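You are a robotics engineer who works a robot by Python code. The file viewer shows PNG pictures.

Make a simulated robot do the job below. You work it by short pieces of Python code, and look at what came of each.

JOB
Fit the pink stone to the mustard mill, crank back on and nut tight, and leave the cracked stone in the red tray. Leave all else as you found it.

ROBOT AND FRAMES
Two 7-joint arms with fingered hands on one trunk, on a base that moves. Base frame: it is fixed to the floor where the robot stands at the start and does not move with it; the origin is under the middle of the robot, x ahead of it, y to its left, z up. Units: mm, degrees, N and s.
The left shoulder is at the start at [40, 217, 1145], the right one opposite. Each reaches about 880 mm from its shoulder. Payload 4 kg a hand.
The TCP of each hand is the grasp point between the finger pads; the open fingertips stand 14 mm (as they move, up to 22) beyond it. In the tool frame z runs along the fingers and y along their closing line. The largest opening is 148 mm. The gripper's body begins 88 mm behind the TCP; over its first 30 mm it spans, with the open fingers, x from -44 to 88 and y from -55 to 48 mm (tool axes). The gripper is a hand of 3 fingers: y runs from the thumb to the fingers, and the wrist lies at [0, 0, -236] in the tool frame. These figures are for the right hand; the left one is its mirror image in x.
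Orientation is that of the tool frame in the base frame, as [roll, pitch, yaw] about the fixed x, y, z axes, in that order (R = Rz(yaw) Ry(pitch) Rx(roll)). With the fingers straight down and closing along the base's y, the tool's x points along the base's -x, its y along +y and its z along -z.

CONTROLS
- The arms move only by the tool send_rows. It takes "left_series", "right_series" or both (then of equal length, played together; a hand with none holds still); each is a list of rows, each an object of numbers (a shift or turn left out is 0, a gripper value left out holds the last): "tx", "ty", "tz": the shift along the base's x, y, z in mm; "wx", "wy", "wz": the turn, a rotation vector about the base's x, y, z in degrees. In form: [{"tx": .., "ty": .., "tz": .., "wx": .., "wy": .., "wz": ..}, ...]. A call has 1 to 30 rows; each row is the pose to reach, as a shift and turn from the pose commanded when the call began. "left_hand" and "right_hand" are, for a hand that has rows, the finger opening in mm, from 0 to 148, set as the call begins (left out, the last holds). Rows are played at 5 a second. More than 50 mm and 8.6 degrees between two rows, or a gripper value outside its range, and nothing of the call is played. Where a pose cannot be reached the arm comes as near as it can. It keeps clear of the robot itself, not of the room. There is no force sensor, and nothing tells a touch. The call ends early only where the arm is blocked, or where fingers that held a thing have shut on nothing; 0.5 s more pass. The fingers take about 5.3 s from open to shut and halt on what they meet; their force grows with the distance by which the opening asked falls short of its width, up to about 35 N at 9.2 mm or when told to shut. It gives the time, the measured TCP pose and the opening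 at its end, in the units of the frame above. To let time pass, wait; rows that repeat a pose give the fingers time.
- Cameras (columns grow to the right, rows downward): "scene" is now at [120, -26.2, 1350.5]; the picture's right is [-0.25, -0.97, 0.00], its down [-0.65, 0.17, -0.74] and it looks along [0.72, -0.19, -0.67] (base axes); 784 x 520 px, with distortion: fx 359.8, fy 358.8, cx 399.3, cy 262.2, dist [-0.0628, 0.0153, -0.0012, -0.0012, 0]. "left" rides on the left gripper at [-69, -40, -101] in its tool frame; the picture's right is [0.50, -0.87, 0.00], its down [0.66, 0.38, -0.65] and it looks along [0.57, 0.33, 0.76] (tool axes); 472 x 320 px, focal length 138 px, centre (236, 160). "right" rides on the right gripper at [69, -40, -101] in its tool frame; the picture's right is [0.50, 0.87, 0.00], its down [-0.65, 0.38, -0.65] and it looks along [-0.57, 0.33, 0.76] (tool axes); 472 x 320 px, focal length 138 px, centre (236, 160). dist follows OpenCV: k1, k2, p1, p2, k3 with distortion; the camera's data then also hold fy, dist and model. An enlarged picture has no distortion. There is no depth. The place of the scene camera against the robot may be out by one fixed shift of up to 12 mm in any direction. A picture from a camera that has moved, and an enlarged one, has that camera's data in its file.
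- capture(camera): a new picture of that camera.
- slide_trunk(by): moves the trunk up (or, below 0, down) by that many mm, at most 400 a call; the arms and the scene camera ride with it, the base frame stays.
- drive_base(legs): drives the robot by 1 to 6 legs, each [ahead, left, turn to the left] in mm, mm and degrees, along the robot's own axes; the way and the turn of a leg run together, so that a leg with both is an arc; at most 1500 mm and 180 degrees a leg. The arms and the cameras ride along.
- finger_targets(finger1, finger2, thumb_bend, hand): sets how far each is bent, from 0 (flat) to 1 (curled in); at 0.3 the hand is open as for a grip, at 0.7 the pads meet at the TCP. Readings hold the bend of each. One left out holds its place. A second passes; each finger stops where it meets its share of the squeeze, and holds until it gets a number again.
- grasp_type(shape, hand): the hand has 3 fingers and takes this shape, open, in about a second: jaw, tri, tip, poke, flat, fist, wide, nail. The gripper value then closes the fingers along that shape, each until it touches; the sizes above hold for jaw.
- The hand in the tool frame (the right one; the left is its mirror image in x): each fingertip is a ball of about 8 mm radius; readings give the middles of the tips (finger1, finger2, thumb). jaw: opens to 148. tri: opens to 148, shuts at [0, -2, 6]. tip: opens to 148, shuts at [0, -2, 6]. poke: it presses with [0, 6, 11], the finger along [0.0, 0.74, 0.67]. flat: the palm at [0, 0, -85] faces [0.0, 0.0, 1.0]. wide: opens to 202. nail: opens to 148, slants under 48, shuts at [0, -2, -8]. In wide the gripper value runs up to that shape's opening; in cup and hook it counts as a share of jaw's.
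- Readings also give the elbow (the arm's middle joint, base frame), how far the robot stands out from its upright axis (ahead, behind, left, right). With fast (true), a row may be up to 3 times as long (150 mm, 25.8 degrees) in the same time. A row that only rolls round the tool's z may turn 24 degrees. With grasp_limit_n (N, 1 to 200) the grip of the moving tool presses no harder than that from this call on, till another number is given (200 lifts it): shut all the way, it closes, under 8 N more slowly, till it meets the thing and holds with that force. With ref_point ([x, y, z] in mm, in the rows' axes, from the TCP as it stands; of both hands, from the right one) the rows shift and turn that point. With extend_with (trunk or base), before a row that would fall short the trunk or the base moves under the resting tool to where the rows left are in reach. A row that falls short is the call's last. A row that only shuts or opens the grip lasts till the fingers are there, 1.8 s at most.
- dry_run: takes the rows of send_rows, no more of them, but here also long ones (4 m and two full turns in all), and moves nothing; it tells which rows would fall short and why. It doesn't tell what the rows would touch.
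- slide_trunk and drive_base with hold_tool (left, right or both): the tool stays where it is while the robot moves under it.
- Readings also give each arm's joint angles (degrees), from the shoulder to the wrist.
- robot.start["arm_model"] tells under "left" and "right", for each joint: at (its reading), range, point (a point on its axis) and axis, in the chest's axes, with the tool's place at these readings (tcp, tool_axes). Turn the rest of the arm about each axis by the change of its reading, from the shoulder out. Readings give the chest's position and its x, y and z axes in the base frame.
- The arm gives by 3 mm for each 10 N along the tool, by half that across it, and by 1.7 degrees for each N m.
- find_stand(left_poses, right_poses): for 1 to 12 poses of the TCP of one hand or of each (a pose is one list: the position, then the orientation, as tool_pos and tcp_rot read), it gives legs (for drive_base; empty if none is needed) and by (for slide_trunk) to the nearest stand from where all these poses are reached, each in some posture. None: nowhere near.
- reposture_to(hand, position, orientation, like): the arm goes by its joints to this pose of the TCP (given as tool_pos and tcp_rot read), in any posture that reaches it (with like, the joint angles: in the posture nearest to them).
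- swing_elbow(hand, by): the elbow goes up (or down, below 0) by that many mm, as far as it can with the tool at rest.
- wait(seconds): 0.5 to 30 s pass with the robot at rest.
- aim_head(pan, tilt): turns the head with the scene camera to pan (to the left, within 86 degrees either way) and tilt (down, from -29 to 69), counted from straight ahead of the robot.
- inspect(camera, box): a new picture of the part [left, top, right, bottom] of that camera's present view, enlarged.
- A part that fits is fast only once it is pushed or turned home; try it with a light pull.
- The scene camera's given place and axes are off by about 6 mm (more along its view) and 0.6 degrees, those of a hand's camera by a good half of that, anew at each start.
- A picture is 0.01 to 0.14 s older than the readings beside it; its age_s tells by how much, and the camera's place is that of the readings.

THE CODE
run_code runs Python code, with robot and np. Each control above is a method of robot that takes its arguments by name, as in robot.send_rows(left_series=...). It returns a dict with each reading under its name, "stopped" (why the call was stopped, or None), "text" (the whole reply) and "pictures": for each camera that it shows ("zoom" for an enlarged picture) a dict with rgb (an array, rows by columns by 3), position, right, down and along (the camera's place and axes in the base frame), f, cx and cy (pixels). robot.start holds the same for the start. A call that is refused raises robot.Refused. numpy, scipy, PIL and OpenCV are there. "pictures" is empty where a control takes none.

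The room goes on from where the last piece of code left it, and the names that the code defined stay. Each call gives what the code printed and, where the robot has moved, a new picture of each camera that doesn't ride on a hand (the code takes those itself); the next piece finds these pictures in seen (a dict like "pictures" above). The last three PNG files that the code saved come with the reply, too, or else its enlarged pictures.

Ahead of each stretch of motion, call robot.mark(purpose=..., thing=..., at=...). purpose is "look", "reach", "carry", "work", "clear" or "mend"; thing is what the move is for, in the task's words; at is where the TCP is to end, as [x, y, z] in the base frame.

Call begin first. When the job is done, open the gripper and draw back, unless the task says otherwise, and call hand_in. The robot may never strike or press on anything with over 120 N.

Request:
begin()

```text
The code runs in /workdir/runs/start0.
time: 0.0
left_tool_pos: [508.3, 62.5, 1061.5]
left_tcp_rot: [179.9, -0.1, -179.9]
left_finger_gap: 147.9
left_shape: jaw
left_bend: [0.3, 0.3, 0.3]
left_fingertips: [[-71.8, 40.5, 6.5], [71.2, 40.8, 6.0], [-0.5, -82.4, 6.5]]
left_joint angles: [112.2, 18.9, -95.8, 86.8, -106.6, 113.3, -59.9]
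left_elbow: [370.0, 307.8, 1278.8]
right_tool_pos: [366.8, -264.5, 1016.8]
right_tcp_rot: [179.9, -0.1, 180.0]
right_finger_gap: 147.9
right_shape: jaw
right_bend: [0.3, 0.3, 0.3]
right_fingertips: [[71.1, 40.8, 5.8], [-70.8, 40.8, 5.6], [0.1, -82.3, 6.7]]
right_joint angles: [91.8, 57.0, -67.9, 128.3, -126.4, 137.5, 111.8]
right_elbow: [263.0, -509.4, 1163.3]
trunk travel left (down, up): [-316.0, 190.0]
robot x, y, heading: [-1.4, 3.4, 0.1]
stands out: [603.0, 276.0, 372.0, 580.0]
chest position: [5.2, -1.4, 1144.8]
chest axes: [[1.0, 0.0, -0.0044], [0.0, 1.0, 0.0011], [0.0044, -0.0011, 1.0]]
head pan, tilt: [-14.8, 41.7]
at 0 s; pictures: scene
```

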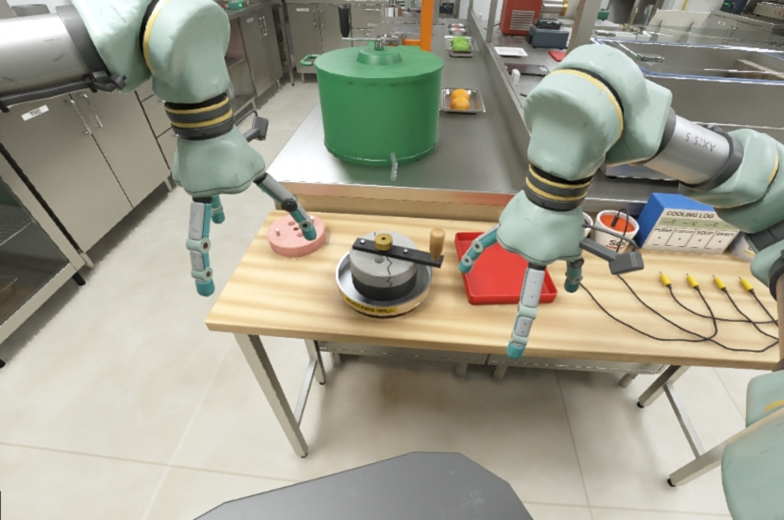

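```python
import pprint
s=robot.start
print(s.keys())
pprint.pprint(s['arm_model'])
from PIL import Image
def save(p,name): Image.fromarray(p['rgb']).save(name)
def cam(p): return {k:v for k,v in p.items() if k!='rgb'}
print(cam(s['pictures']['scene']))
z1=robot.inspect(camera='scene',box=[325,215,455,325]); print(z1['text']); print(z1['pictures'].keys())
z2=robot.inspect(camera='scene',box=[255,200,345,270])
save(z1['pictures']['zoom'],'a.png');save(z2['pictures']['zoom'],'b.png')
print(cam(z1['pictures']['zoom']),z1['pictures']['zoom']['rgb'].shape)
```

```text
dict_keys(['stopped', 'text', 'time', 'left_tool_pos', 'left_tcp_rot', 'left_finger_gap', 'left_shape', 'left_bend', 'left_fingertips', 'left_joint angles', 'left_elbow', 'right_tool_pos', 'right_tcp_rot', 'right_finger_gap', 'right_shape', 'right_bend', 'right_fingertips', 'right_joint angles', 'right_elbow', 'trunk travel left (down, up)', 'robot x, y, heading', 'stands out', 'chest position', 'chest axes', 'head pan, tilt', 'pictures', 'arm_model'])
{'left': {'at': [112.21, 18.95, -95.85, 86.84, -106.55, 113.26, -59.87],
          'axis': [[0.0, -1.0, 0.0011],
                   [-0.3821, 0.001, 0.9241],
                   [-0.874, -0.3251, -0.361],
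                   [0.3495, 0.0954, -0.9321],
                   [-0.3852, 0.9215, -0.0502],
                   [0.43, 0.7499, 0.5027],
                   [-0.008, 0.0013, 1.0]],
          'point': [[34.9, 147.7, 0.8],
                    [34.9, 217.8, 0.7],
                    [130.7, 253.4, 40.3],
                    [364.3, 308.3, 133.5],
                    [424.2, 237.7, 148.8],
                    [497.0, 63.6, 158.2],
                    [497.4, 63.6, 103.2]],
          'range': [[-66.0, 170.0],
                    [-23.0, 147.0],
                    [-147.0, 147.0],
                    [2.0, 144.0],
                    [-164.0, 164.0],
                    [-164.0, 164.0],
                    [-172.0, 172.0]],
          'slides': [False, False, False, False, False, False, False],
          'tcp': [498.9, 63.3, -77.4],
          'tool_axes': [[-1.0, -0.0009, -0.008],
                        [-0.0008, 1.0, -0.0013],
                        [0.008, -0.0013, -1.0]]},
 'right': {'at': [91.8, 57.03, -67.91, 128.33, -126.39, 137.5, 111.78],
           'axis': [[0.0, -1.0, 0.0011],
                    [0.0357, -0.0011, -0.9994],
                    [0.5439, -0.8389, 0.0204],
                    [-0.3484, -0.2037, 0.9149],
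                    [0.2616, 0.9162, 0.3036],
                    [-0.3176, 0.8034, -0.5036],
                    [0.0077, -0.0012, -1.0]],
           'point': [[34.9, -145.2, 1.1],
                     [34.9, -215.3, 1.2],
                     [94.5, -307.2, 3.4],
                     [256.5, -506.5, 20.8],
                     [306.8, -435.5, 55.7],
                     [356.2, -262.4, 113.1],
                     [356.7, -262.5, 58.1]],
           'range': [[-66.0, 170.0],
                     [-23.0, 147.0],
                     [-147.0, 147.0],
                     [2.0, 144.0],
                     [-164.0, 164.0],
                     [-164.0, 164.0],
                     [-172.0, 172.0]],
           'slides': [False, False, False, False, False, False, False],
           'tcp': [358.1, -262.7, -122.6],
           'tool_axes': [[-1.0, -0.0002, -0.0077],
                         [-0.0002, 1.0, -0.0012],
                         [0.0077, -0.0012, -1.0]]}}
{'position': array([ 120. ,  -26.2, 1350.5]), 'right': array([-2.548e-01, -9.670e-01,  1.000e-04]), 'down': array([-0.6465,  0.1703, -0.7436]), 'along': array([ 0.7191, -0.1895, -0.6686]), 'f': 359.8, 'cx': 399.3, 'cy': 262.2, 'fy': 358.8, 'dist': array([-0.0628,  0.0153, -0.0012, -0.0012,  0.    ]), 'model': 'radial', 'age_s': 0.022}
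4.70 times; it has an f, cx and cy of its own
dict_keys(['zoom'])
{'position': array([ 120. ,  -26.2, 1350.5]), 'right': array([-2.548e-01, -9.670e-01,  1.000e-04]), 'down': array([-0.6465,  0.1703, -0.7436]), 'along': array([ 0.7191, -0.1895, -0.6686]), 'f': 1691.5, 'cx': 435.8, 'cy': 223.1, 'age_s': 0.022} (521, 784, 3)
at 0 s; pictures: a.png, b.png
```

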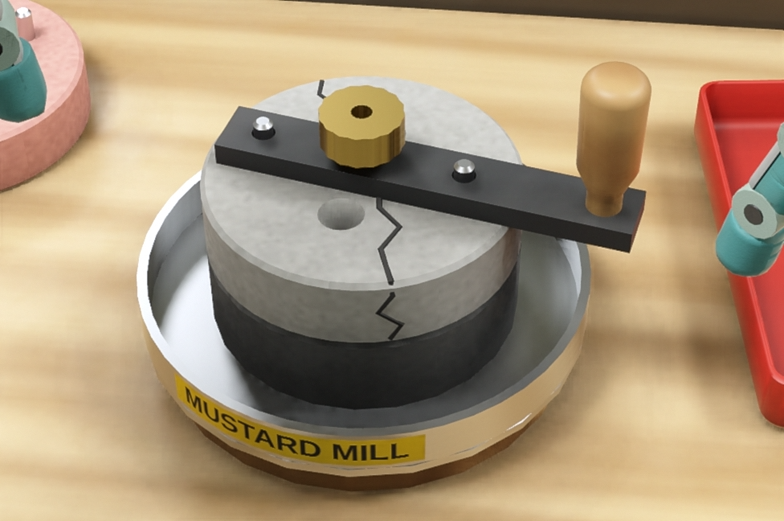

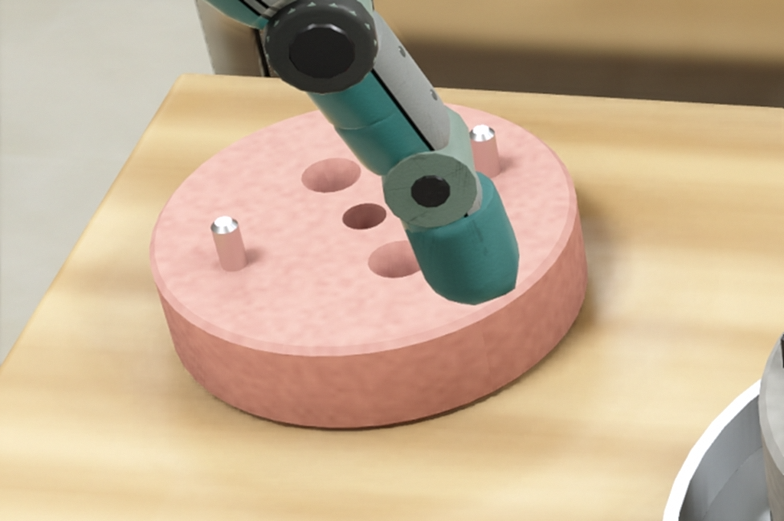

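```python
L0=robot.capture(camera='left')['pictures']['left']; R0=robot.capture(camera='right')['pictures']['right']
S0=s['pictures']['scene']; Z1=z1['pictures']['zoom']; Z2=z2['pictures']['zoom']
print(cam(L0),cam(R0))
def up(p,name,k=2):
    im=Image.fromarray(p['rgb']); im.resize((im.width*k,im.height*k),Image.LANCZOS).save(name)
up(L0,'a.png');up(R0,'b.png')
Z3=robot.inspect(camera='scene',box=[430,200,600,330])['pictures']['zoom'];save(Z3,'c.png')
```

```text
{'position': array([ 577.3,   22.9, 1161. ]), 'right': array([-4.993e-01, -8.665e-01,  3.000e-04]), 'down': array([-0.6547,  0.3775,  0.6549]), 'along': array([-0.5676,  0.3268, -0.7557]), 'f': 137.9, 'cx': 236.0, 'cy': 160.0, 'age_s': 0.04} {'position': array([ 298. , -304.7, 1118.8]), 'right': array([-5.003e-01,  8.658e-01,  7.000e-04]), 'down': array([0.6548, 0.3778, 0.6547]), 'along': array([ 0.5666,  0.328 , -0.7559]), 'f': 137.9, 'cx': 236.0, 'cy': 160.0, 'age_s': 0.028}
at 0 s; pictures: a.png, b.png, c.png
```

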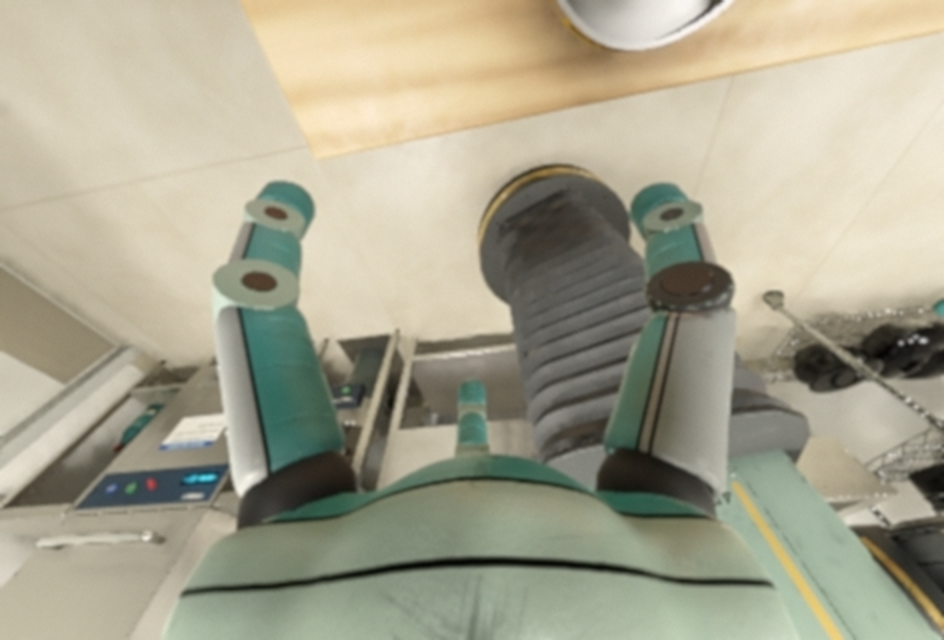

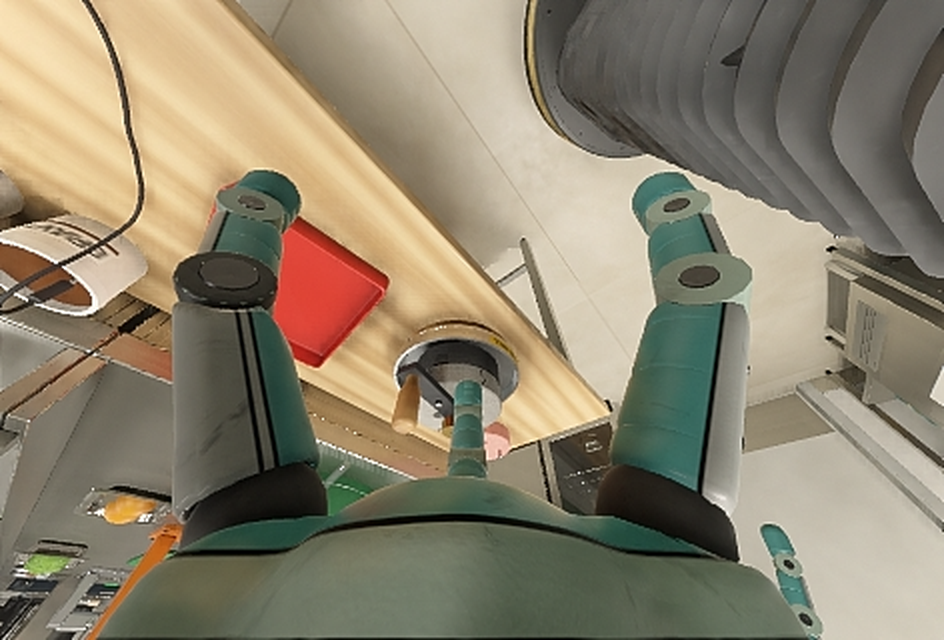

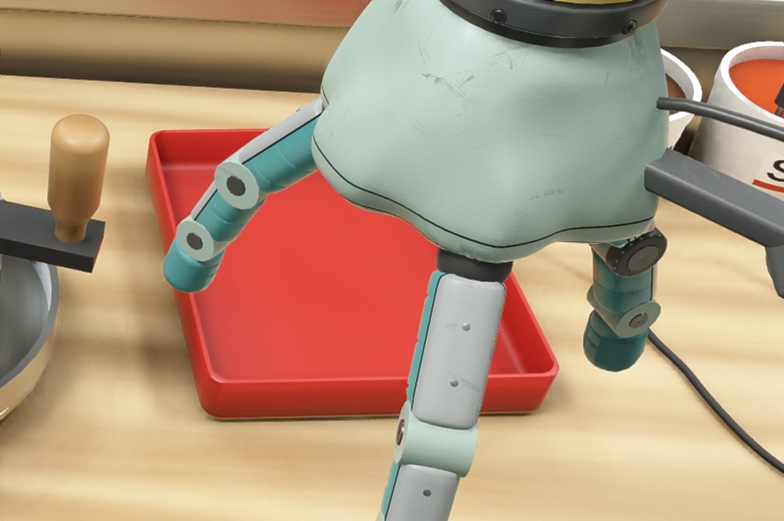

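```python
import cv2
from scipy.spatial.transform import Rotation as Rot
np.set_printoptions(precision=2,suppress=True)
def ray(p,u,v):
    if 'dist' in p and p['dist'] is not None:
        K=np.array([[p['f'],0,p['cx']],[0,p.get('fy',p['f']),p['cy']],[0,0,1.]])
        x,y=cv2.undistortPoints(np.array([[[u,v]]],float),K,np.array(p['dist'],float))[0,0]
    else: x,y=(u-p['cx'])/p['f'],(v-p['cy'])/p['f']
    d=x*np.array(p['right'])+y*np.array(p['down'])+np.array(p['along'])
    return np.array(p['position'],float),d/np.linalg.norm(d)
def proj(p,X):
    X=np.atleast_2d(X)-p['position']
    c=np.stack([X@p['right'],X@p['down'],X@p['along']],1)
    if 'dist' in p and p['dist'] is not None:
        K=np.array([[p['f'],0,p['cx']],[0,p.get('fy',p['f']),p['cy']],[0,0,1.]])
        return cv2.projectPoints(c,np.zeros(3),np.zeros(3),K,np.array(p['dist'],float))[0][:,0]
    return np.stack([c[:,0]/c[:,2]*p['f']+p['cx'],c[:,1]/c[:,2]*p['f']+p['cy']],1)
def tri(*obs):
    A=np.zeros((3,3));b=np.zeros(3);rs=[ray(*o) for o in obs]
    for o,d in rs:
        M=np.eye(3)-np.outer(d,d);A+=M;b+=M@o
    X=np.linalg.solve(A,b)
    return X,[round(float(np.linalg.norm(np.cross(X-o,d))),1) for o,d in rs]
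def onz(p,u,v,z):
    o,d=ray(p,u,v);return o+d*(z-o[2])/d[2]
print('corner',tri((S0,206,322),(L0,158.5,79.5),(R0,306,206)))
print('tray near left',tri((Z3,205,380),(R0,194.5,143.5)))
print('tray far left',tri((Z3,153,132),(R0,158,184)))
print('knob top',tri((Z1,616,75),(R0,202,213)))
ZR=robot.inspect(camera='right',box=[180,145,280,235])['pictures']['zoom'];save(ZR,'a.png')
Z4=robot.inspect(camera='scene',box=[350,222,420,275])['pictures']['zoom'];save(Z4,'b.png');print(cam(Z4))
```

```text
corner (array([608.31, 210.49, 815.6 ]), [13.1, 6.9, 7.6])
tray near left (array([ 559.42, -294.81,  797.92]), [12.6, 12.6])
tray far left (array([ 794.55, -354.59,  789.48]), [1.5, 1.5])
knob top (array([ 599.55, -222.85,  960.37]), [2.9, 2.9])
{'position': array([ 120. ,  -26.2, 1350.5]), 'right': array([-0.25, -0.97,  0.  ]), 'down': array([-0.65,  0.17, -0.74]), 'along': array([ 0.72, -0.19, -0.67]), 'f': 3518.6, 'cx': 532.1, 'cy': 394.3, 'age_s': 0.022}
at 0 s; pictures: a.png, b.png
```

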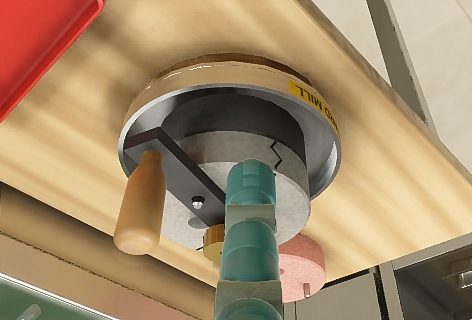

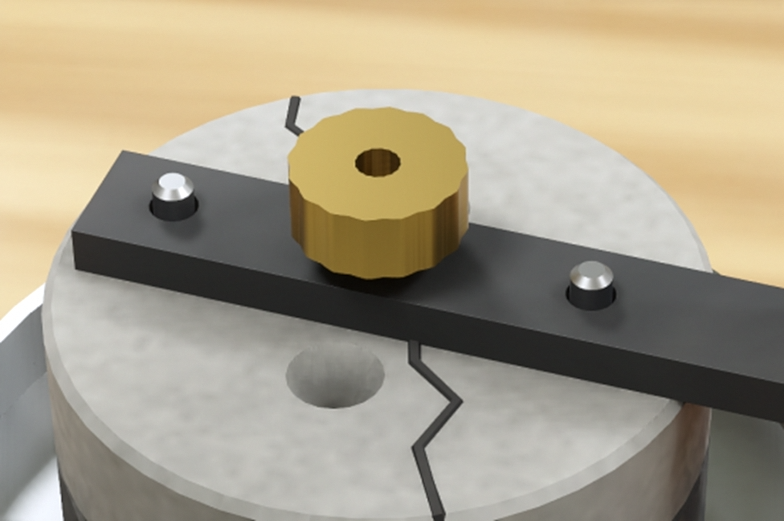

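```python
def Rm(rpy): return Rot.from_euler('xyz',rpy,degrees=True).as_matrix()
def tips(r,h): return np.array(r[h+'_tool_pos'])+np.array(r[h+'_fingertips'])@Rm(r[h+'_tcp_rot']).T
def zoom_at(camname,base,X,half=30):
    u,v=proj(base,X)[0]
    H,W=base['rgb'].shape[:2]
    hw=half*W/H
    box=[int(max(0,u-hw)),int(max(0,v-half)),int(min(W,u+hw)),int(min(H,v+half))]
    return robot.inspect(camera=camname,box=box)['pictures']['zoom']
def circ(c,r,n=72): 
    t=np.linspace(0,2*np.pi,n); return np.array(c,float)+np.stack([r*np.cos(t),r*np.sin(t),0*t],1)
def draw(p,polys=(),pts=(),col=(255,0,255),k=1):
    im=p['rgb'].copy()
    if k!=1: im=cv2.resize(im,None,fx=k,fy=k,interpolation=cv2.INTER_CUBIC)
    for P in polys:
        q=(proj(p,P)*k-0.5)
        cv2.polylines(im,[np.round(q*16).astype(np.int32)],False,col,1,cv2.LINE_AA,4)
    for X in pts:
        q=proj(p,X)[0]*k-0.5; cv2.drawMarker(im,(int(round(q[0])),int(round(q[1]))),col,cv2.MARKER_CROSS,9,1)
    return im
TZ0=[];tiles=[]
for h in ['left','right']:
    for X in tips(s,h):
        z=zoom_at('scene',S0,X,43);TZ0.append(z)
        im=draw(z,[circ(X,8),np.array([X+[0,0,30],X-[0,0,8]])],[X])
        u,v=proj(z,X)[0].astype(int);print(h,X,u,v,z['f'])
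        tiles.append(cv2.resize(cv2.getRectSubPix(im,(240,300),(float(u),float(v-40))),None,fx=1.5,fy=1.5))
Image.fromarray(np.vstack([np.hstack(tiles[:3]),np.hstack(tiles[3:])])).save('a.png')
```

```text
left [ 580.02  103.14 1054.95] 400 262 2081.1
left [ 437.02  103.19 1055.7 ] 401 257 2083.7
left [ 508.93  -19.89 1054.86] 397 262 2149.9
right [ 295.69 -223.69 1011.2 ] 387 257 2075.2
right [ 437.59 -223.69 1011.15] 389 264 2138.7
right [ 366.69 -346.79 1009.96] 387 260 2048.1
at 0 s; pictures: a.png
```

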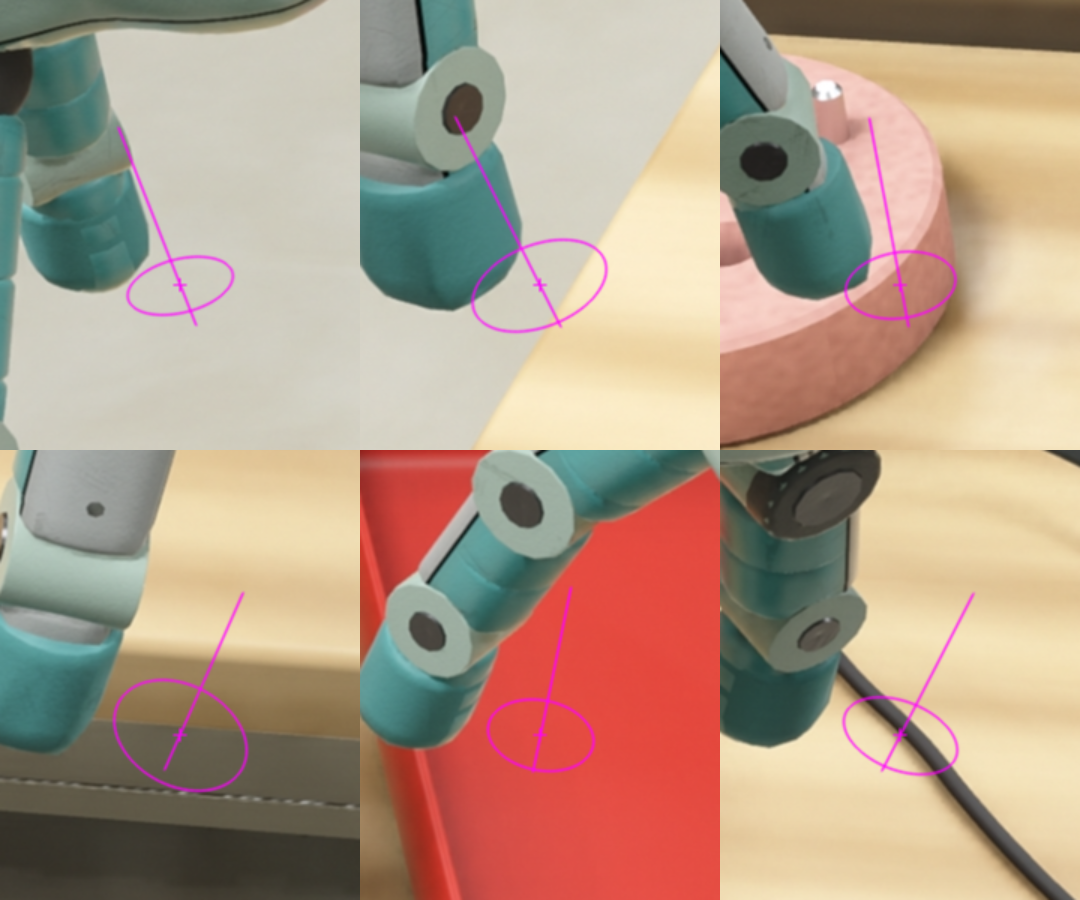

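```python
HZ0={};tiles=[]
for h,base in [('left',L0),('right',R0)]:
    for i in [0,2]:
        X=tips(s,h)[i]
        z=zoom_at(h,base,X+[0,0,15],27);HZ0[h,i]=z
        print(h,i,z['f'],proj(z,X))
        tiles.append(draw(z,[circ(X,8),np.array([X+[0,0,30],X-[0,0,8]])],[X]))
Image.fromarray(np.vstack([np.hstack(tiles[:2]),np.hstack(tiles[2:])])).save('a.png')
ZL=robot.inspect(camera='left',box=[120,50,200,104])['pictures']['zoom']
ZRc=robot.inspect(camera='right',box=[266,180,346,234])['pictures']['zoom']
ZRm=robot.inspect(camera='right',box=[185,175,265,232])['pictures']['zoom']
ZRt=robot.inspect(camera='right',box=[125,130,215,190])['pictures']['zoom']
Image.fromarray(np.vstack([np.hstack([ZL['rgb'],ZRc['rgb']]),np.hstack([ZRm['rgb'],ZRt['rgb']])])).save('b.png')
Zc=robot.inspect(camera='scene',box=[160,280,290,366])['pictures']['zoom'];save(Zc,'c.png')
print(ZL['rgb'].shape)
```

```text
left 0 813.3 [[305.3  113.72]]
left 2 813.3 [[173.55 114.66]]
right 0 816.9 [[174.36 115.68]]
right 2 813.3 [[300.99 117.82]]
(320, 472, 3)
at 0 s; pictures: a.png, b.png, c.png
```

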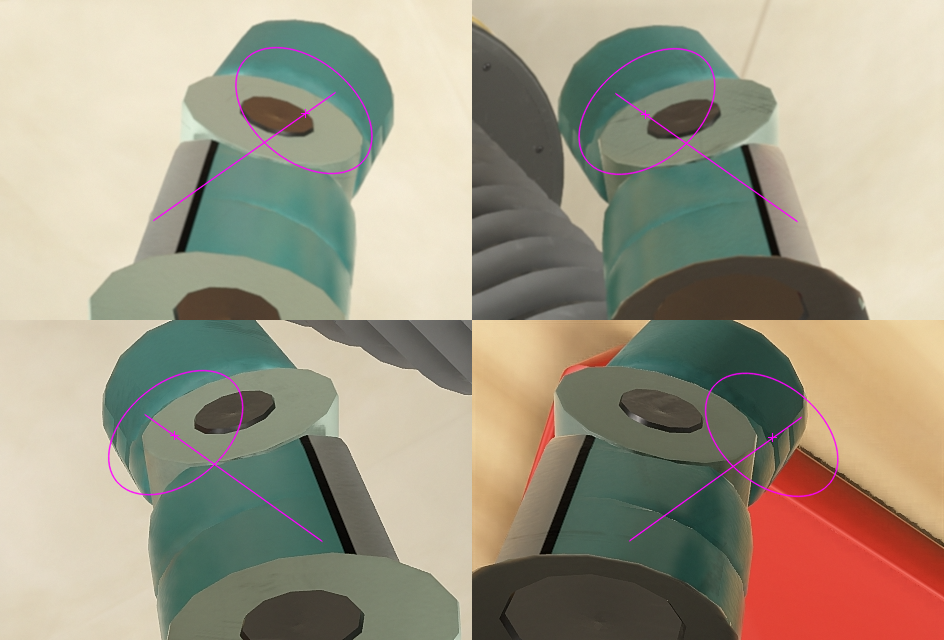

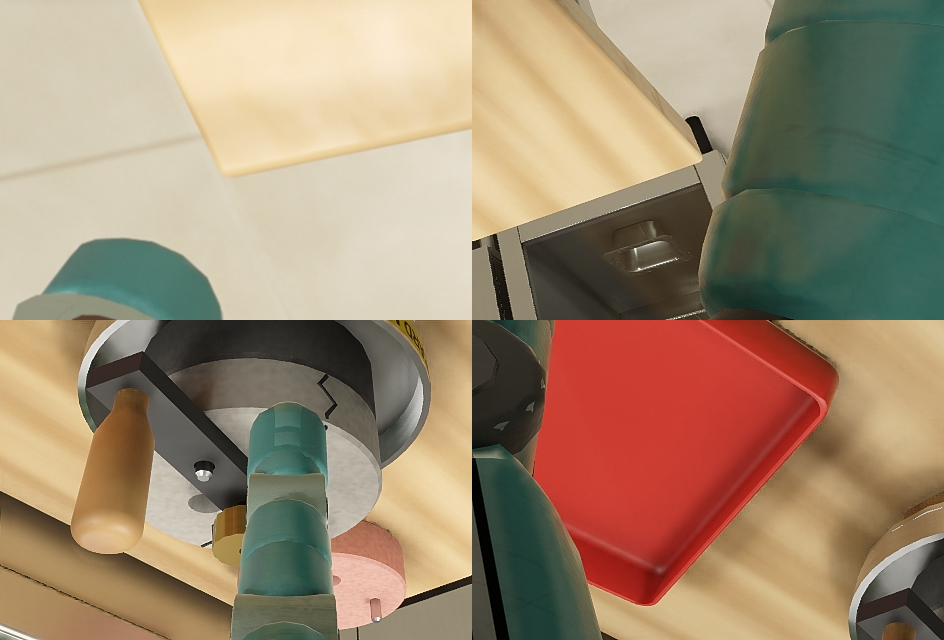

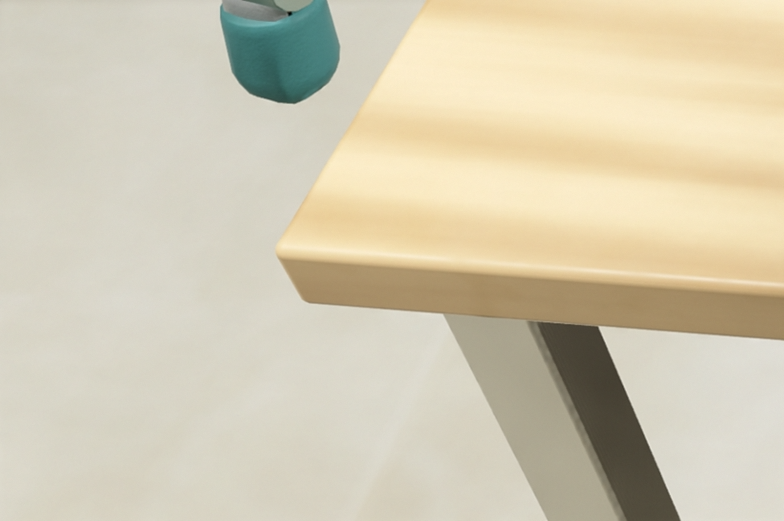

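```python
from scipy.optimize import least_squares
CAL={'scene':np.zeros(6),'left':np.zeros(6),'right':np.zeros(6)}
def cor(p,name,c=None):
    c=CAL[name] if c is None else c
    A=np.stack([p['right'],p['down'],p['along']],1)
    q=dict(p);q['position']=np.array(p['position'])+A@c[:3]
    B=A@Rot.from_rotvec(c[3:],degrees=True).as_matrix()
    q['right'],q['down'],q['along']=B.T
    return q
def capX(r,h,i,g,campos):
    t=np.array(r[h+'_fingertips'][i]);e=np.array([t[0],t[1],0]);e/=np.linalg.norm(e);n=np.array([-e[1],e[0],0])
    R=Rm(r[h+'_tcp_rot']);P=np.array(r[h+'_tool_pos'])
    c=P+R@(t+g[0]*e+[0,0,g[1]]);n=R@n
    return c+n*g[2]*np.sign(n@(campos-c))
def t2z(k,x,y):
    u0,v0=[(400,262),(401,257),(397,262),(387,257),(389,264),(387,260)][k]
    return u0+(x-180)/1.5+.5,v0-40+(y-225)/1.5+.5
capobs=[('scene',TZ0[1],s,'left',1,t2z(1,102,108)),('scene',TZ0[2],s,'left',2,t2z(2,44,161)),('scene',TZ0[4],s,'right',1,t2z(4,67,181)),('scene',TZ0[5],s,'right',2,t2z(5,99,184)),
('left',HZ0['left',0],s,'left',0,(276,116)),('left',HZ0['left',2],s,'left',2,(212,118)),('right',HZ0['right',0],s,'right',0,(234,91)),('right',HZ0['right',2],s,'right',2,(189,90))]
known=[('scene',TZ0[k],np.vstack([tips(s,'left'),tips(s,'right')])[k],t2z(k,*xy),1.5) for k,xy in enumerate([(92,238),(83,238),(95,243),(48,235),(60,245),(52,238)])]
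W={'corner':[('scene',Zc,276,248),('left',ZL,226,177),('right',ZRc,231,162)],
'pinR':[('scene',Z4,592,270),('right',ZRm,205,156)],
'barFar':[('scene',Z1,646,191),('right',ZRm,86,68)],
'barNear':[('scene',Z1,633,236),('right',ZRm,140,50)],
'barNearB':[('scene',Z1,630,253),('right',ZRm,143,31)],
'pinkpinN':[('scene',Z2,224,221),('right',ZRm,378,300)],
'cr1':[('scene',Z1,377,315),('right',ZRm,335,87)],
'cr2':[('scene',Z1,402,326),('right',ZRm,319,62)],
'cr3':[('scene',Z1,391,339),('right',ZRm,327,53)]}
def rerr(p,X,uv):
    d=(X-p['position'])@p['along']
    return (proj(p,X)[0]-uv)*d/p['f']
def BA():
    global PT,G
    names=list(W)
    x0=np.concatenate([CAL['scene'],CAL['left'],CAL['right'],[-3,-15,9]]+[tri(*[(cor(o[1],o[0]),o[2],o[3]) for o in W[n]])[0] for n in names])
    def f(x):
        C={'scene':x[:6],'left':x[6:12],'right':x[12:18]};g=x[18:21];r=[]
        r+=list(C['scene']/[8,8,9,.45,.45,.45])+list(C['left']/[2,2,3,.25,.25,.25])+list(C['right']/[2,2,3,.25,.25,.25])
        for c,p,rd,h,i,uv in capobs:
            q=cor(p,c,C[c]);r+=list(rerr(q,capX(rd,h,i,g,q['position']),uv)/(.7 if c=='scene' else .4))
        for c,p,X,uv,sg in known: r+=list(rerr(cor(p,c,C[c]),X,uv)/sg)
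        for k,n in enumerate(names):
            for c,p,u,v in W[n]: r+=list(rerr(cor(p,c,C[c]),x[21+3*k:24+3*k],(u,v))/.7)
        return np.array(r)
    o=least_squares(f,x0,loss='soft_l1');x=o.x
    CAL.update(scene=x[:6],left=x[6:12],right=x[12:18]);G=x[18:21]
    sd=np.sqrt(np.diag(np.linalg.inv(o.jac.T@o.jac)))
    print(CAL,G,'rms',np.sqrt(np.mean(o.fun**2)))
    PT={n:x[21+3*k:24+3*k] for k,n in enumerate(names)}
    for k,n in enumerate(names): print(n,PT[n],sd[21+3*k:24+3*k],[round(float(np.linalg.norm(rerr(cor(p,c),PT[n],(u,v)))),1) for c,p,u,v in W[n]])
BA()
```

```text
{'scene': array([ 9.  ,  2.34, -7.39, -0.53,  0.8 , -0.16]), 'left': array([-0.41,  2.65, -3.12, -0.02, -0.01, -0.02]), 'right': array([ 2.74,  2.38,  4.57, -0.16,  0.03, -0.08])} [ -3.42 -20.72   8.44] rms 0.6314923990268588
corner [606.36 205.54 817.7 ] [1.43 2.14 3.17] [0.4, 0.0, 0.4]
pinR [ 590.46 -180.5   925.53] [1.89 0.82 2.21] [0.5, 0.4]
barFar [ 565.12 -246.97  918.78] [2.06 0.81 2.32] [0.0, 0.0]
barNear [ 541.3  -232.73  920.04] [1.83 0.77 2.2 ] [0.3, 0.3]
barNearB [ 542.27 -232.84  909.87] [1.83 0.77 2.25] [0.0, 0.0]
pinkpinN [795.14  56.83 865.52] [3.33 2.1  3.5 ] [0.6, 0.5]
cr1 [ 549.79 -135.04  895.56] [1.6  0.83 2.46] [1.2, 0.9]
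cr2 [ 548.74 -144.57  886.38] [1.54 0.82 2.18] [0.0, 0.0]
cr3 [ 548.63 -140.18  879.79] [1.56 0.84 2.28] [0.4, 0.4]
at 0 s; pictures: none, as the robot has not moved
```

```python
z1c,z2c,z3c,z4c,s0c=[cor(p,'scene') for p in (Z1,Z2,Z3,Z4,S0)]
pl=onz(z4c,173,181,925.5);pr=onz(z4c,592,270,925.5);C=(pl+pr)/2
print('pins',pl,pr,C,np.linalg.norm(pl-pr),np.degrees(np.arctan2(*(pr-pl)[[1,0]])))
for z in [938,940,942,944,946]: print(z,onz(z4c,378,162,z),np.linalg.norm(onz(z4c,288,163,z)-onz(z4c,468,163,z)),np.linalg.norm(onz(z4c,355,163,z)-onz(z4c,401,163,z)))
def fitc(P):
    P=np.array(P);A=np.c_[2*P[:,:2],np.ones(len(P))];b=(P[:,:2]**2).sum(1);x=np.linalg.lstsq(A,b,rcond=None)[0]
    r=np.sqrt(x[2]+x[0]**2+x[1]**2);return x[:2],r,np.linalg.norm(P[:,:2]-x[:2],axis=1)-r
print('bar left end',onz(z4c,123,151,919.5),onz(z4c,72,231,919.5))
print('knob base',onz(z1c,603,203,919.5))
print('pink',onz(z2c,364,216,849),onz(z2c,224,221,865),onz(z2c,482,130,865),'hole',np.linalg.norm(onz(z2c,342,216,849)-onz(z2c,386,216,849)))
print('table',[onz(s0c,*q,818) for q in [(206,322),(500,345),(770,361),(272,210),(500,222)]])
print('tray top',[onz(z3c,*q,843) for q in [(200,382),(560,378),(148,130)]],'bottom',[onz(z3c,*q,818) for q in [(205,418),(540,412)]])
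c=C[:2]
im=draw(z1c,[circ([*c,909],65),circ([*c,879],65),circ([*c,942],17),circ([*c,924],17),circ([*c,870],95),circ([*c,818],90)],[])
Image.fromarray(im).save('a.png')
pc=onz(z2c,364,216,849)[:2]
Image.fromarray(draw(z2c,[circ([*pc,848],65),circ([*pc,819],65),circ([*pc,849],6.5)])).save('b.png')
```

```text
pins [ 636.79 -109.8   925.5 ] [ 591.22 -180.72  925.5 ] [ 614.   -145.26  925.5 ] 84.294837509783 -122.71863116251659
938 [ 617.41 -145.98  938.  ] 33.875537678536325 8.657080064334327
940 [ 614.97 -145.44  940.  ] 33.71255886568559 8.615429931869194
942 [ 612.54 -144.89  942.  ] 33.54958005283488 8.573779799404063
944 [ 610.1  -144.35  944.  ] 33.38660123998408 8.5321296669389
946 [ 607.66 -143.81  946.  ] 33.22362242713334 8.490479534473767
bar left end [ 655.83 -103.13  919.5 ] [634.01 -89.23 919.5 ]
knob base [ 561.95 -228.03  919.5 ]
pink [811.04  17.62 849.  ] [796.75  56.89 865.  ] [825.16 -22.47 865.  ] hole 13.693882311370398
table [array([603.39, 202.46, 818.  ]), array([ 417.31, -308.96,  818.  ]), array([ 250.28, -769.52,  818.  ]), array([953.59,  77.2 , 818.  ]), array([ 755.73, -480.73,  818.  ])]
tray top [array([ 521.  , -287.47,  843.  ]), array([ 478.5 , -460.52,  843.  ]), array([ 715.46, -337.85,  843.  ])] bottom [array([ 518.  , -292.68,  818.  ]), array([ 478.76, -458.14,  818.  ])]
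at 0 s; pictures: a.png, b.png
```

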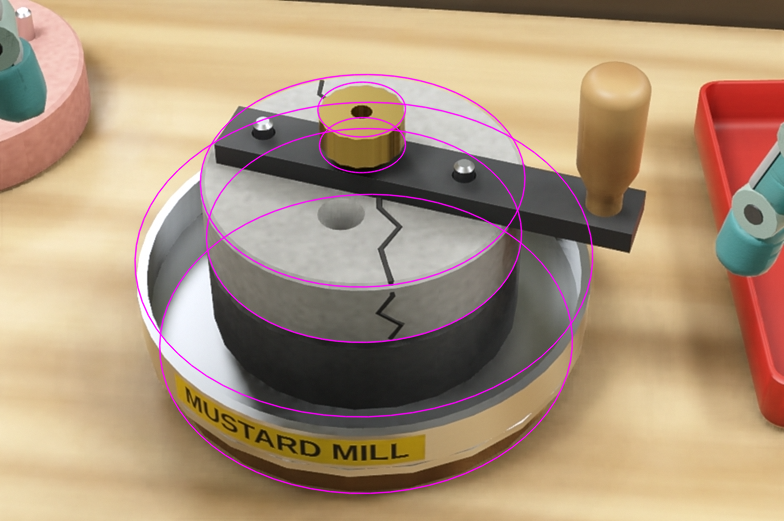

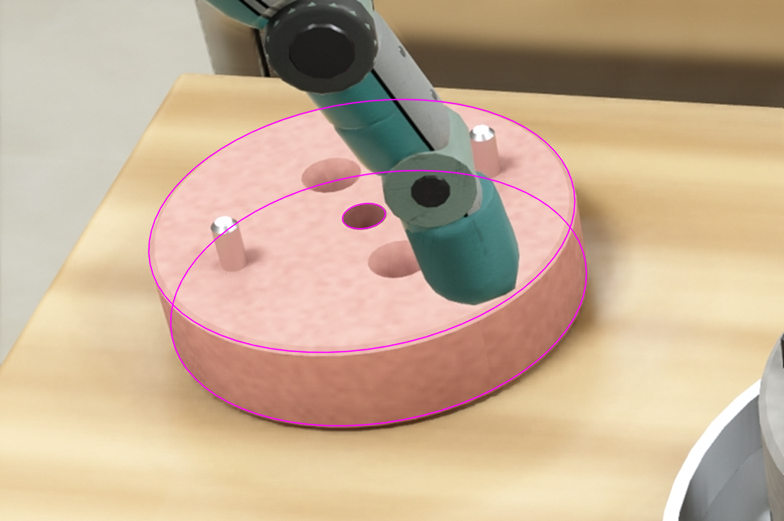

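```python
for z in [975,980,985,990]: print(z,onz(z1c,616,77,z))
print('knob dia',np.linalg.norm(onz(z1c,580,95,975)-onz(z1c,651,95,975)))
K0=np.array([562,-228.])
Image.fromarray(draw(z1c,[circ([*K0,z],12) for z in (935,945,955,965,975,985)])).save('a.png')
AM=s['arm_model']
def fk(h,q):
    m=AM[h];R=np.eye(3);t=np.zeros(3);pts=[]
    for i in range(7):
        a=np.array(m['axis'][i]);a=a/np.linalg.norm(a);p=np.array(m['point'][i]);pts.append(R@p+t)
        Ri=Rot.from_rotvec(a*np.radians(q[i]-m['at'][i])).as_matrix()
        t=t+R@(p-Ri@p);R=R@Ri
    return R@np.array(m['tcp'])+t,R@np.array(m['tool_axes']).T,np.array(pts)
RD=np.diag([-1.,1,-1])
def Rz(a): return Rot.from_euler('z',a,degrees=True).as_matrix()
def Rpsi(psi): return Rz(psi)@RD
def rpy(R): return Rot.from_matrix(R).as_euler('xyz',degrees=True)
def ik(h,P,R,base,q0,dz=0):
    Rb=Rz(base[2]);Pc=Rb.T@(np.array(P)-[base[0],base[1],1144.8+dz])-[6,0,0];Rc=Rb.T@R
    lo,hi=np.array(AM[h]['range']).T
    def f(q):
        p,r,pts=fk(h,q)
        return np.r_[p-Pc,5*Rot.from_matrix(r@Rc.T).as_rotvec(degrees=True),0.01*(q-q0)[:6]]
    o=least_squares(f,np.clip(q0,lo+1,hi-1),bounds=(lo,hi));p,r,pts=fk(h,o.x)
    return o.x.round(0),np.linalg.norm(o.fun[:6]).round(1),(Rb@pts[3]+[base[0],base[1],1144.8+dz]).round(0)
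RP=[([562,-228,960],60),([562,-228,1000],60),([720,-268,870],60),([614,-145,900],60),([614,-145,975],60),([597,-399,845],75),([811,18,840],112),([811,18,960],112)]
for base in [(210,50,0),(220,30,0)]:
    print(base)
    for P,ps in RP: print(P,ps,*ik('right',P,Rpsi(ps),base,np.array(AM['right']['at'])))
    for ps in [0,-60,-120]: print('L',ps,*ik('left',[614,-145,937],Rpsi(ps),base,np.array(AM['left']['at'])))
print(robot.find_stand(left_poses=[[614,-145,937,*rpy(Rpsi(0))]],right_poses=[[*P,*rpy(Rpsi(ps))] for P,ps in RP])['text'])
print('base rim',[onz(cor(R0,'right'),u/2,v/2,60) for u,v in [(524,20),(528,70),(550,125),(600,155)]],[onz(cor(L0,'left'),u/2,v/2,60) for u,v in [(478,240),(500,187),(555,164),(610,185)]])
```

```text
975 [ 568.72 -230.87  975.  ]
980 [ 562.67 -228.26  980.  ]
985 [ 556.63 -225.65  985.  ]
990 [ 550.58 -223.04  990.  ]
knob dia 25.765682756094762
(210, 50, 0)
[562, -228, 960] 60 [  82.   62.  -69.  133. -129.  129.   55.] 0.0 [ 441. -474. 1131.]
[562, -228, 1000] 60 [  88.   61.  -68.  131. -127.  135.   52.] 0.0 [ 447. -471. 1152.]
[720, -268, 870] 60 [  74.   51.  -73.   95. -138.  117.   33.] 0.0 [ 489. -432. 1086.]
[614, -145, 900] 60 [  77.   45.  -75.  124. -137.  124.   64.] 0.0 [ 516. -405. 1092.]
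[614, -145, 975] 60 [  86.   45.  -72.  123. -132.  132.   60.] 0.0 [ 525. -402. 1139.]
[597, -399, 845] 75 [  68.   79.  -77.  110. -128.  101.   15.] 0.0 [ 341. -518. 1115.]
[811, 18, 840] 112 [  78.    6.  -79.   58. -142.  112.   -9.] 0.0 [ 604. -176. 1075.]
[811, 18, 960] 112 [  90.    7.  -79.   59. -139.  124.  -14.] 0.0 [ 611. -178. 1152.]
L 0 [  99.  -17.  -96.   75. -111.  102.  -31.] 0.0 [ 582.  132. 1195.]
L -60 [  99.  -17.  -96.   75. -111.  102.  -91.] 0.0 [ 582.  132. 1195.]
L -120 [  99.  -17.  -96.   75. -111.  102. -151.] 0.0 [ 582.  132. 1195.]
(220, 30, 0)
[562, -228, 960] 60 [  82.   59.  -69.  136. -128.  129.   61.] 0.0 [ 466. -484. 1130.]
[562, -228, 1000] 60 [  88.   58.  -67.  134. -125.  135.   58.] 0.0 [ 472. -481. 1152.]
[720, -268, 870] 60 [  74.   51.  -74.   99. -139.  117.   37.] 0.0 [ 502. -449. 1085.]
[614, -145, 900] 60 [  77.   43.  -76.  126. -138.  124.   68.] 0.0 [ 538. -412. 1091.]
[614, -145, 975] 60 [  86.   42.  -72.  124. -131.  132.   65.] 0.0 [ 546. -408. 1138.]
[597, -399, 845] 75 [  68.   79.  -77.  115. -129.  101.   20.] 0.0 [ 351. -538. 1115.]
[811, 18, 840] 112 [  78.    5.  -79.   59. -142.  112.   -6.] 0.0 [ 614. -186. 1074.]
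[811, 18, 960] 112 [  90.    5.  -79.   60. -139.  124.  -11.] 0.0 [ 621. -188. 1152.]
L 0 [  99.  -14.  -95.   82. -111.  101.  -27.] 0.0 [ 599.  133. 1197.]
L -60 [  99.  -14.  -95.   82. -111.  101.  -87.] 0.0 [ 599.  133. 1197.]
L -120 [  99.  -14.  -95.   82. -111.  101. -147.] 0.0 [ 599.  133. 1197.]
legs: [[300.0, -75.0, 0.0], [0.0, 0.0, 15.0]]
by: -200.0
base rim [array([ 130.91, -241.4 ,   60.  ]), array([ 202.87, -172.73,   60.  ]), array([270.51, -33.78,  60.  ]), array([250.24, 165.22,  60.  ])] [array([123.35, 255.65,  60.  ]), array([265.43,  82.31,  60.  ]), array([ 236.48, -121.  ,   60.  ]), array([  67.29, -275.66,   60.  ])]
at 0 s; pictures: scene, a.png
```

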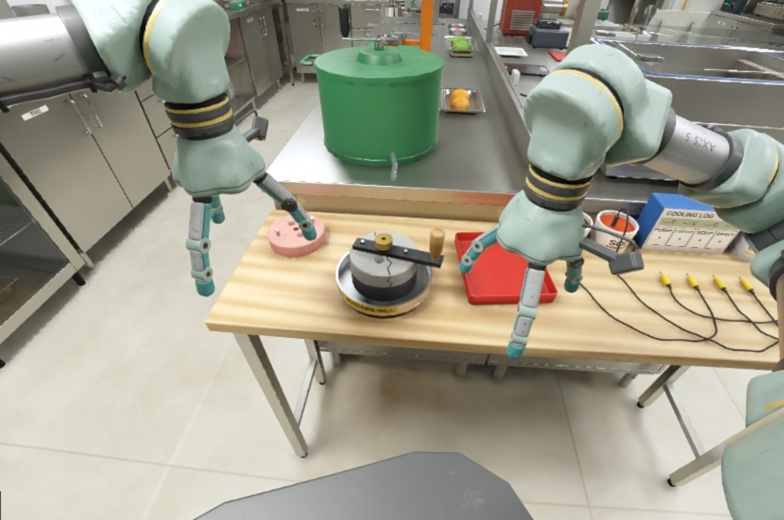

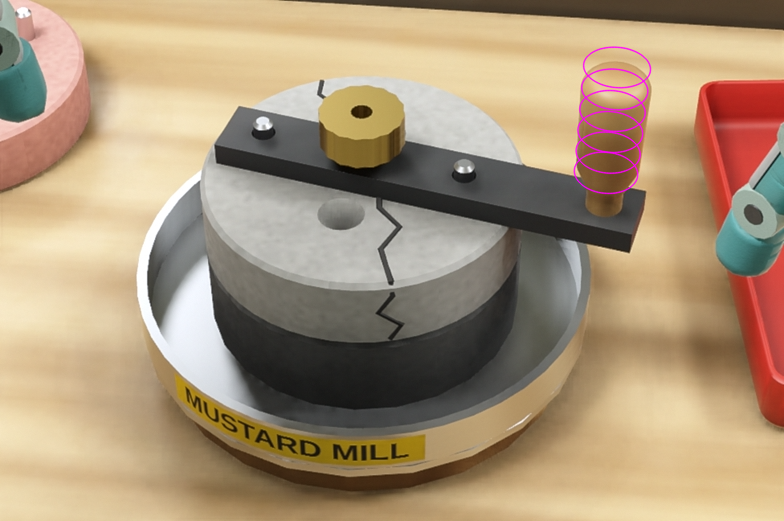

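```python
print('leg',onz(s0c,303,457,0))
robot.mark(purpose='reach',thing='nut of the mustard mill',at=[614,-145,937])
r=robot.drive_base(legs=[[222,30,-5]]);print(r['text'])
```

```text
leg [630.66 161.55   0.  ]
time: 2.5
left_tool_pos: [734.7, 37.4, 1062.4]
left_tcp_rot: [179.8, -0.2, 175.1]
left_finger_gap: 147.9
left_shape: jaw
left_bend: [0.3, 0.3, 0.3]
left_fingertips: [[-71.8, 40.5, 6.5], [71.2, 40.8, 6.0], [-0.5, -82.4, 6.5]]
left_joint angles: [112.2, 18.9, -95.9, 86.7, -106.5, 113.3, -60.0]
left_elbow: [618.9, 291.1, 1274.2]
right_tool_pos: [565.9, -275.2, 1017.7]
right_tcp_rot: [179.9, -0.2, 175.1]
right_finger_gap: 147.9
right_shape: jaw
right_bend: [0.3, 0.3, 0.3]
right_fingertips: [[71.1, 40.8, 5.8], [-70.8, 40.8, 5.6], [0.1, -82.3, 6.7]]
right_joint angles: [91.8, 57.0, -67.9, 128.2, -126.4, 137.5, 111.7]
right_elbow: [441.0, -507.7, 1161.8]
trunk travel left (down, up): [-316.0, 190.0]
robot x, y, heading: [221.5, 20.8, -5.2]
stands out: [604.0, 276.0, 372.0, 580.0]
chest position: [228.5, 18.4, 1143.7]
chest axes: [[0.9962, -0.0864, -0.0052], [0.0864, 0.9963, 0.0009], [0.0051, -0.0014, 1.0]]
head pan, tilt: [-14.8, 41.7]
at 2 s; pictures: scene
```

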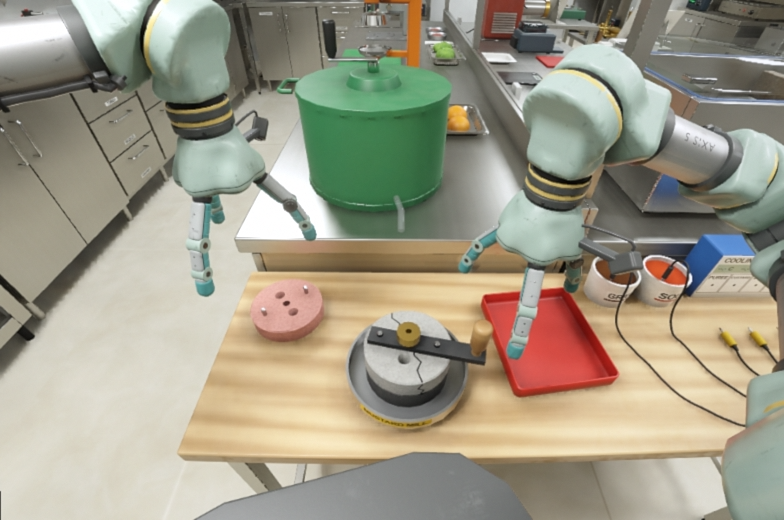

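```python
r1=r;S1=seen['scene']
def insp(c,box): return robot.inspect(camera=c,box=[int(b) for b in box])['pictures']['zoom']
def cap(c): return robot.capture(camera=c)['pictures'][c]
Y1=insp('scene',[355,305,498,400]);Y2=insp('scene',[225,268,355,354]);Y3=insp('scene',[450,275,640,400]);Y4=insp('scene',[335,340,485,440])
save(Y1,'a.png');save(Y2,'b.png')
L1=cap('left');R1=cap('right')
Image.fromarray(np.hstack([L1['rgb'],R1['rgb']])).save('c.png')
```

```text
at 2 s; pictures: a.png, b.png, c.png
```

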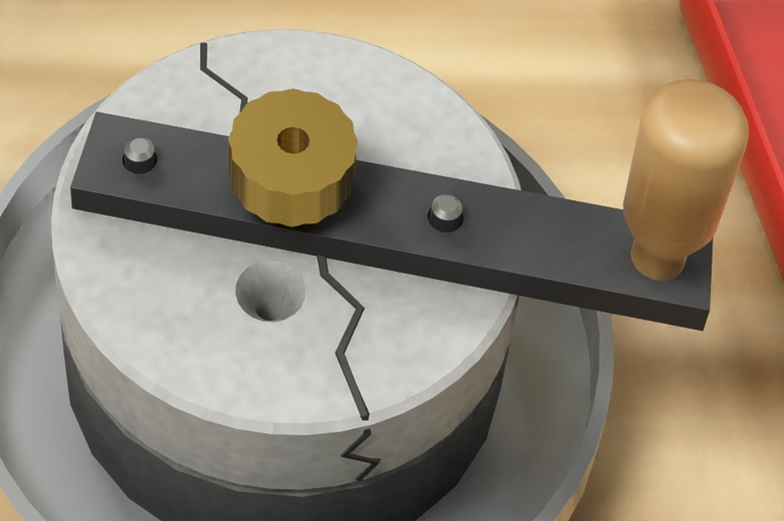

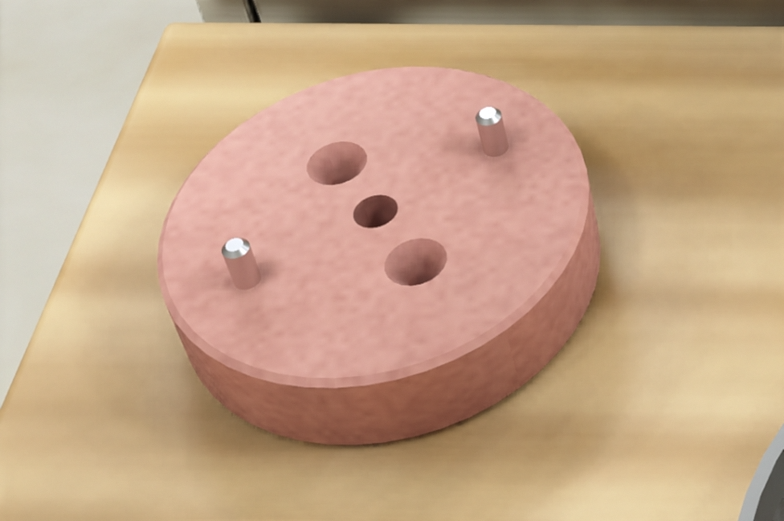

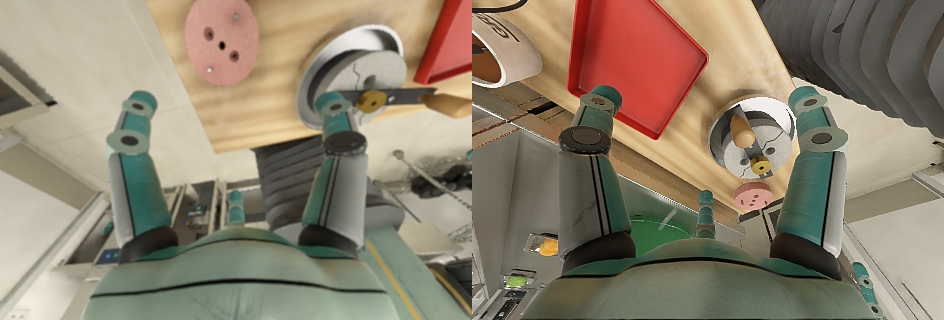

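```python
LA=insp('left',[345,62,451,134]);LB=insp('left',[160,0,290,88]);RA=insp('right',[245,140,325,194]);RB=insp('right',[245,168,325,222])
def grid(ims,name,k=1):
    ims=[i['rgb'] if isinstance(i,dict) else i for i in ims]
    if len(ims)%2: ims.append(0*ims[0])
    g=np.vstack([np.hstack(ims[i:i+2]) for i in range(0,len(ims),2)])
    if k!=1:g=cv2.resize(g,None,fx=k,fy=k,interpolation=cv2.INTER_CUBIC)
    Image.fromarray(g).save(name)
up(LA,'a.png');up(LB,'b.png')
Image.fromarray(cv2.resize(np.vstack([RA['rgb'],RB['rgb']]),None,fx=2,fy=2,interpolation=cv2.INTER_CUBIC)).save('c.png')
```

```text
at 2 s; pictures: a.png, b.png, c.png
```

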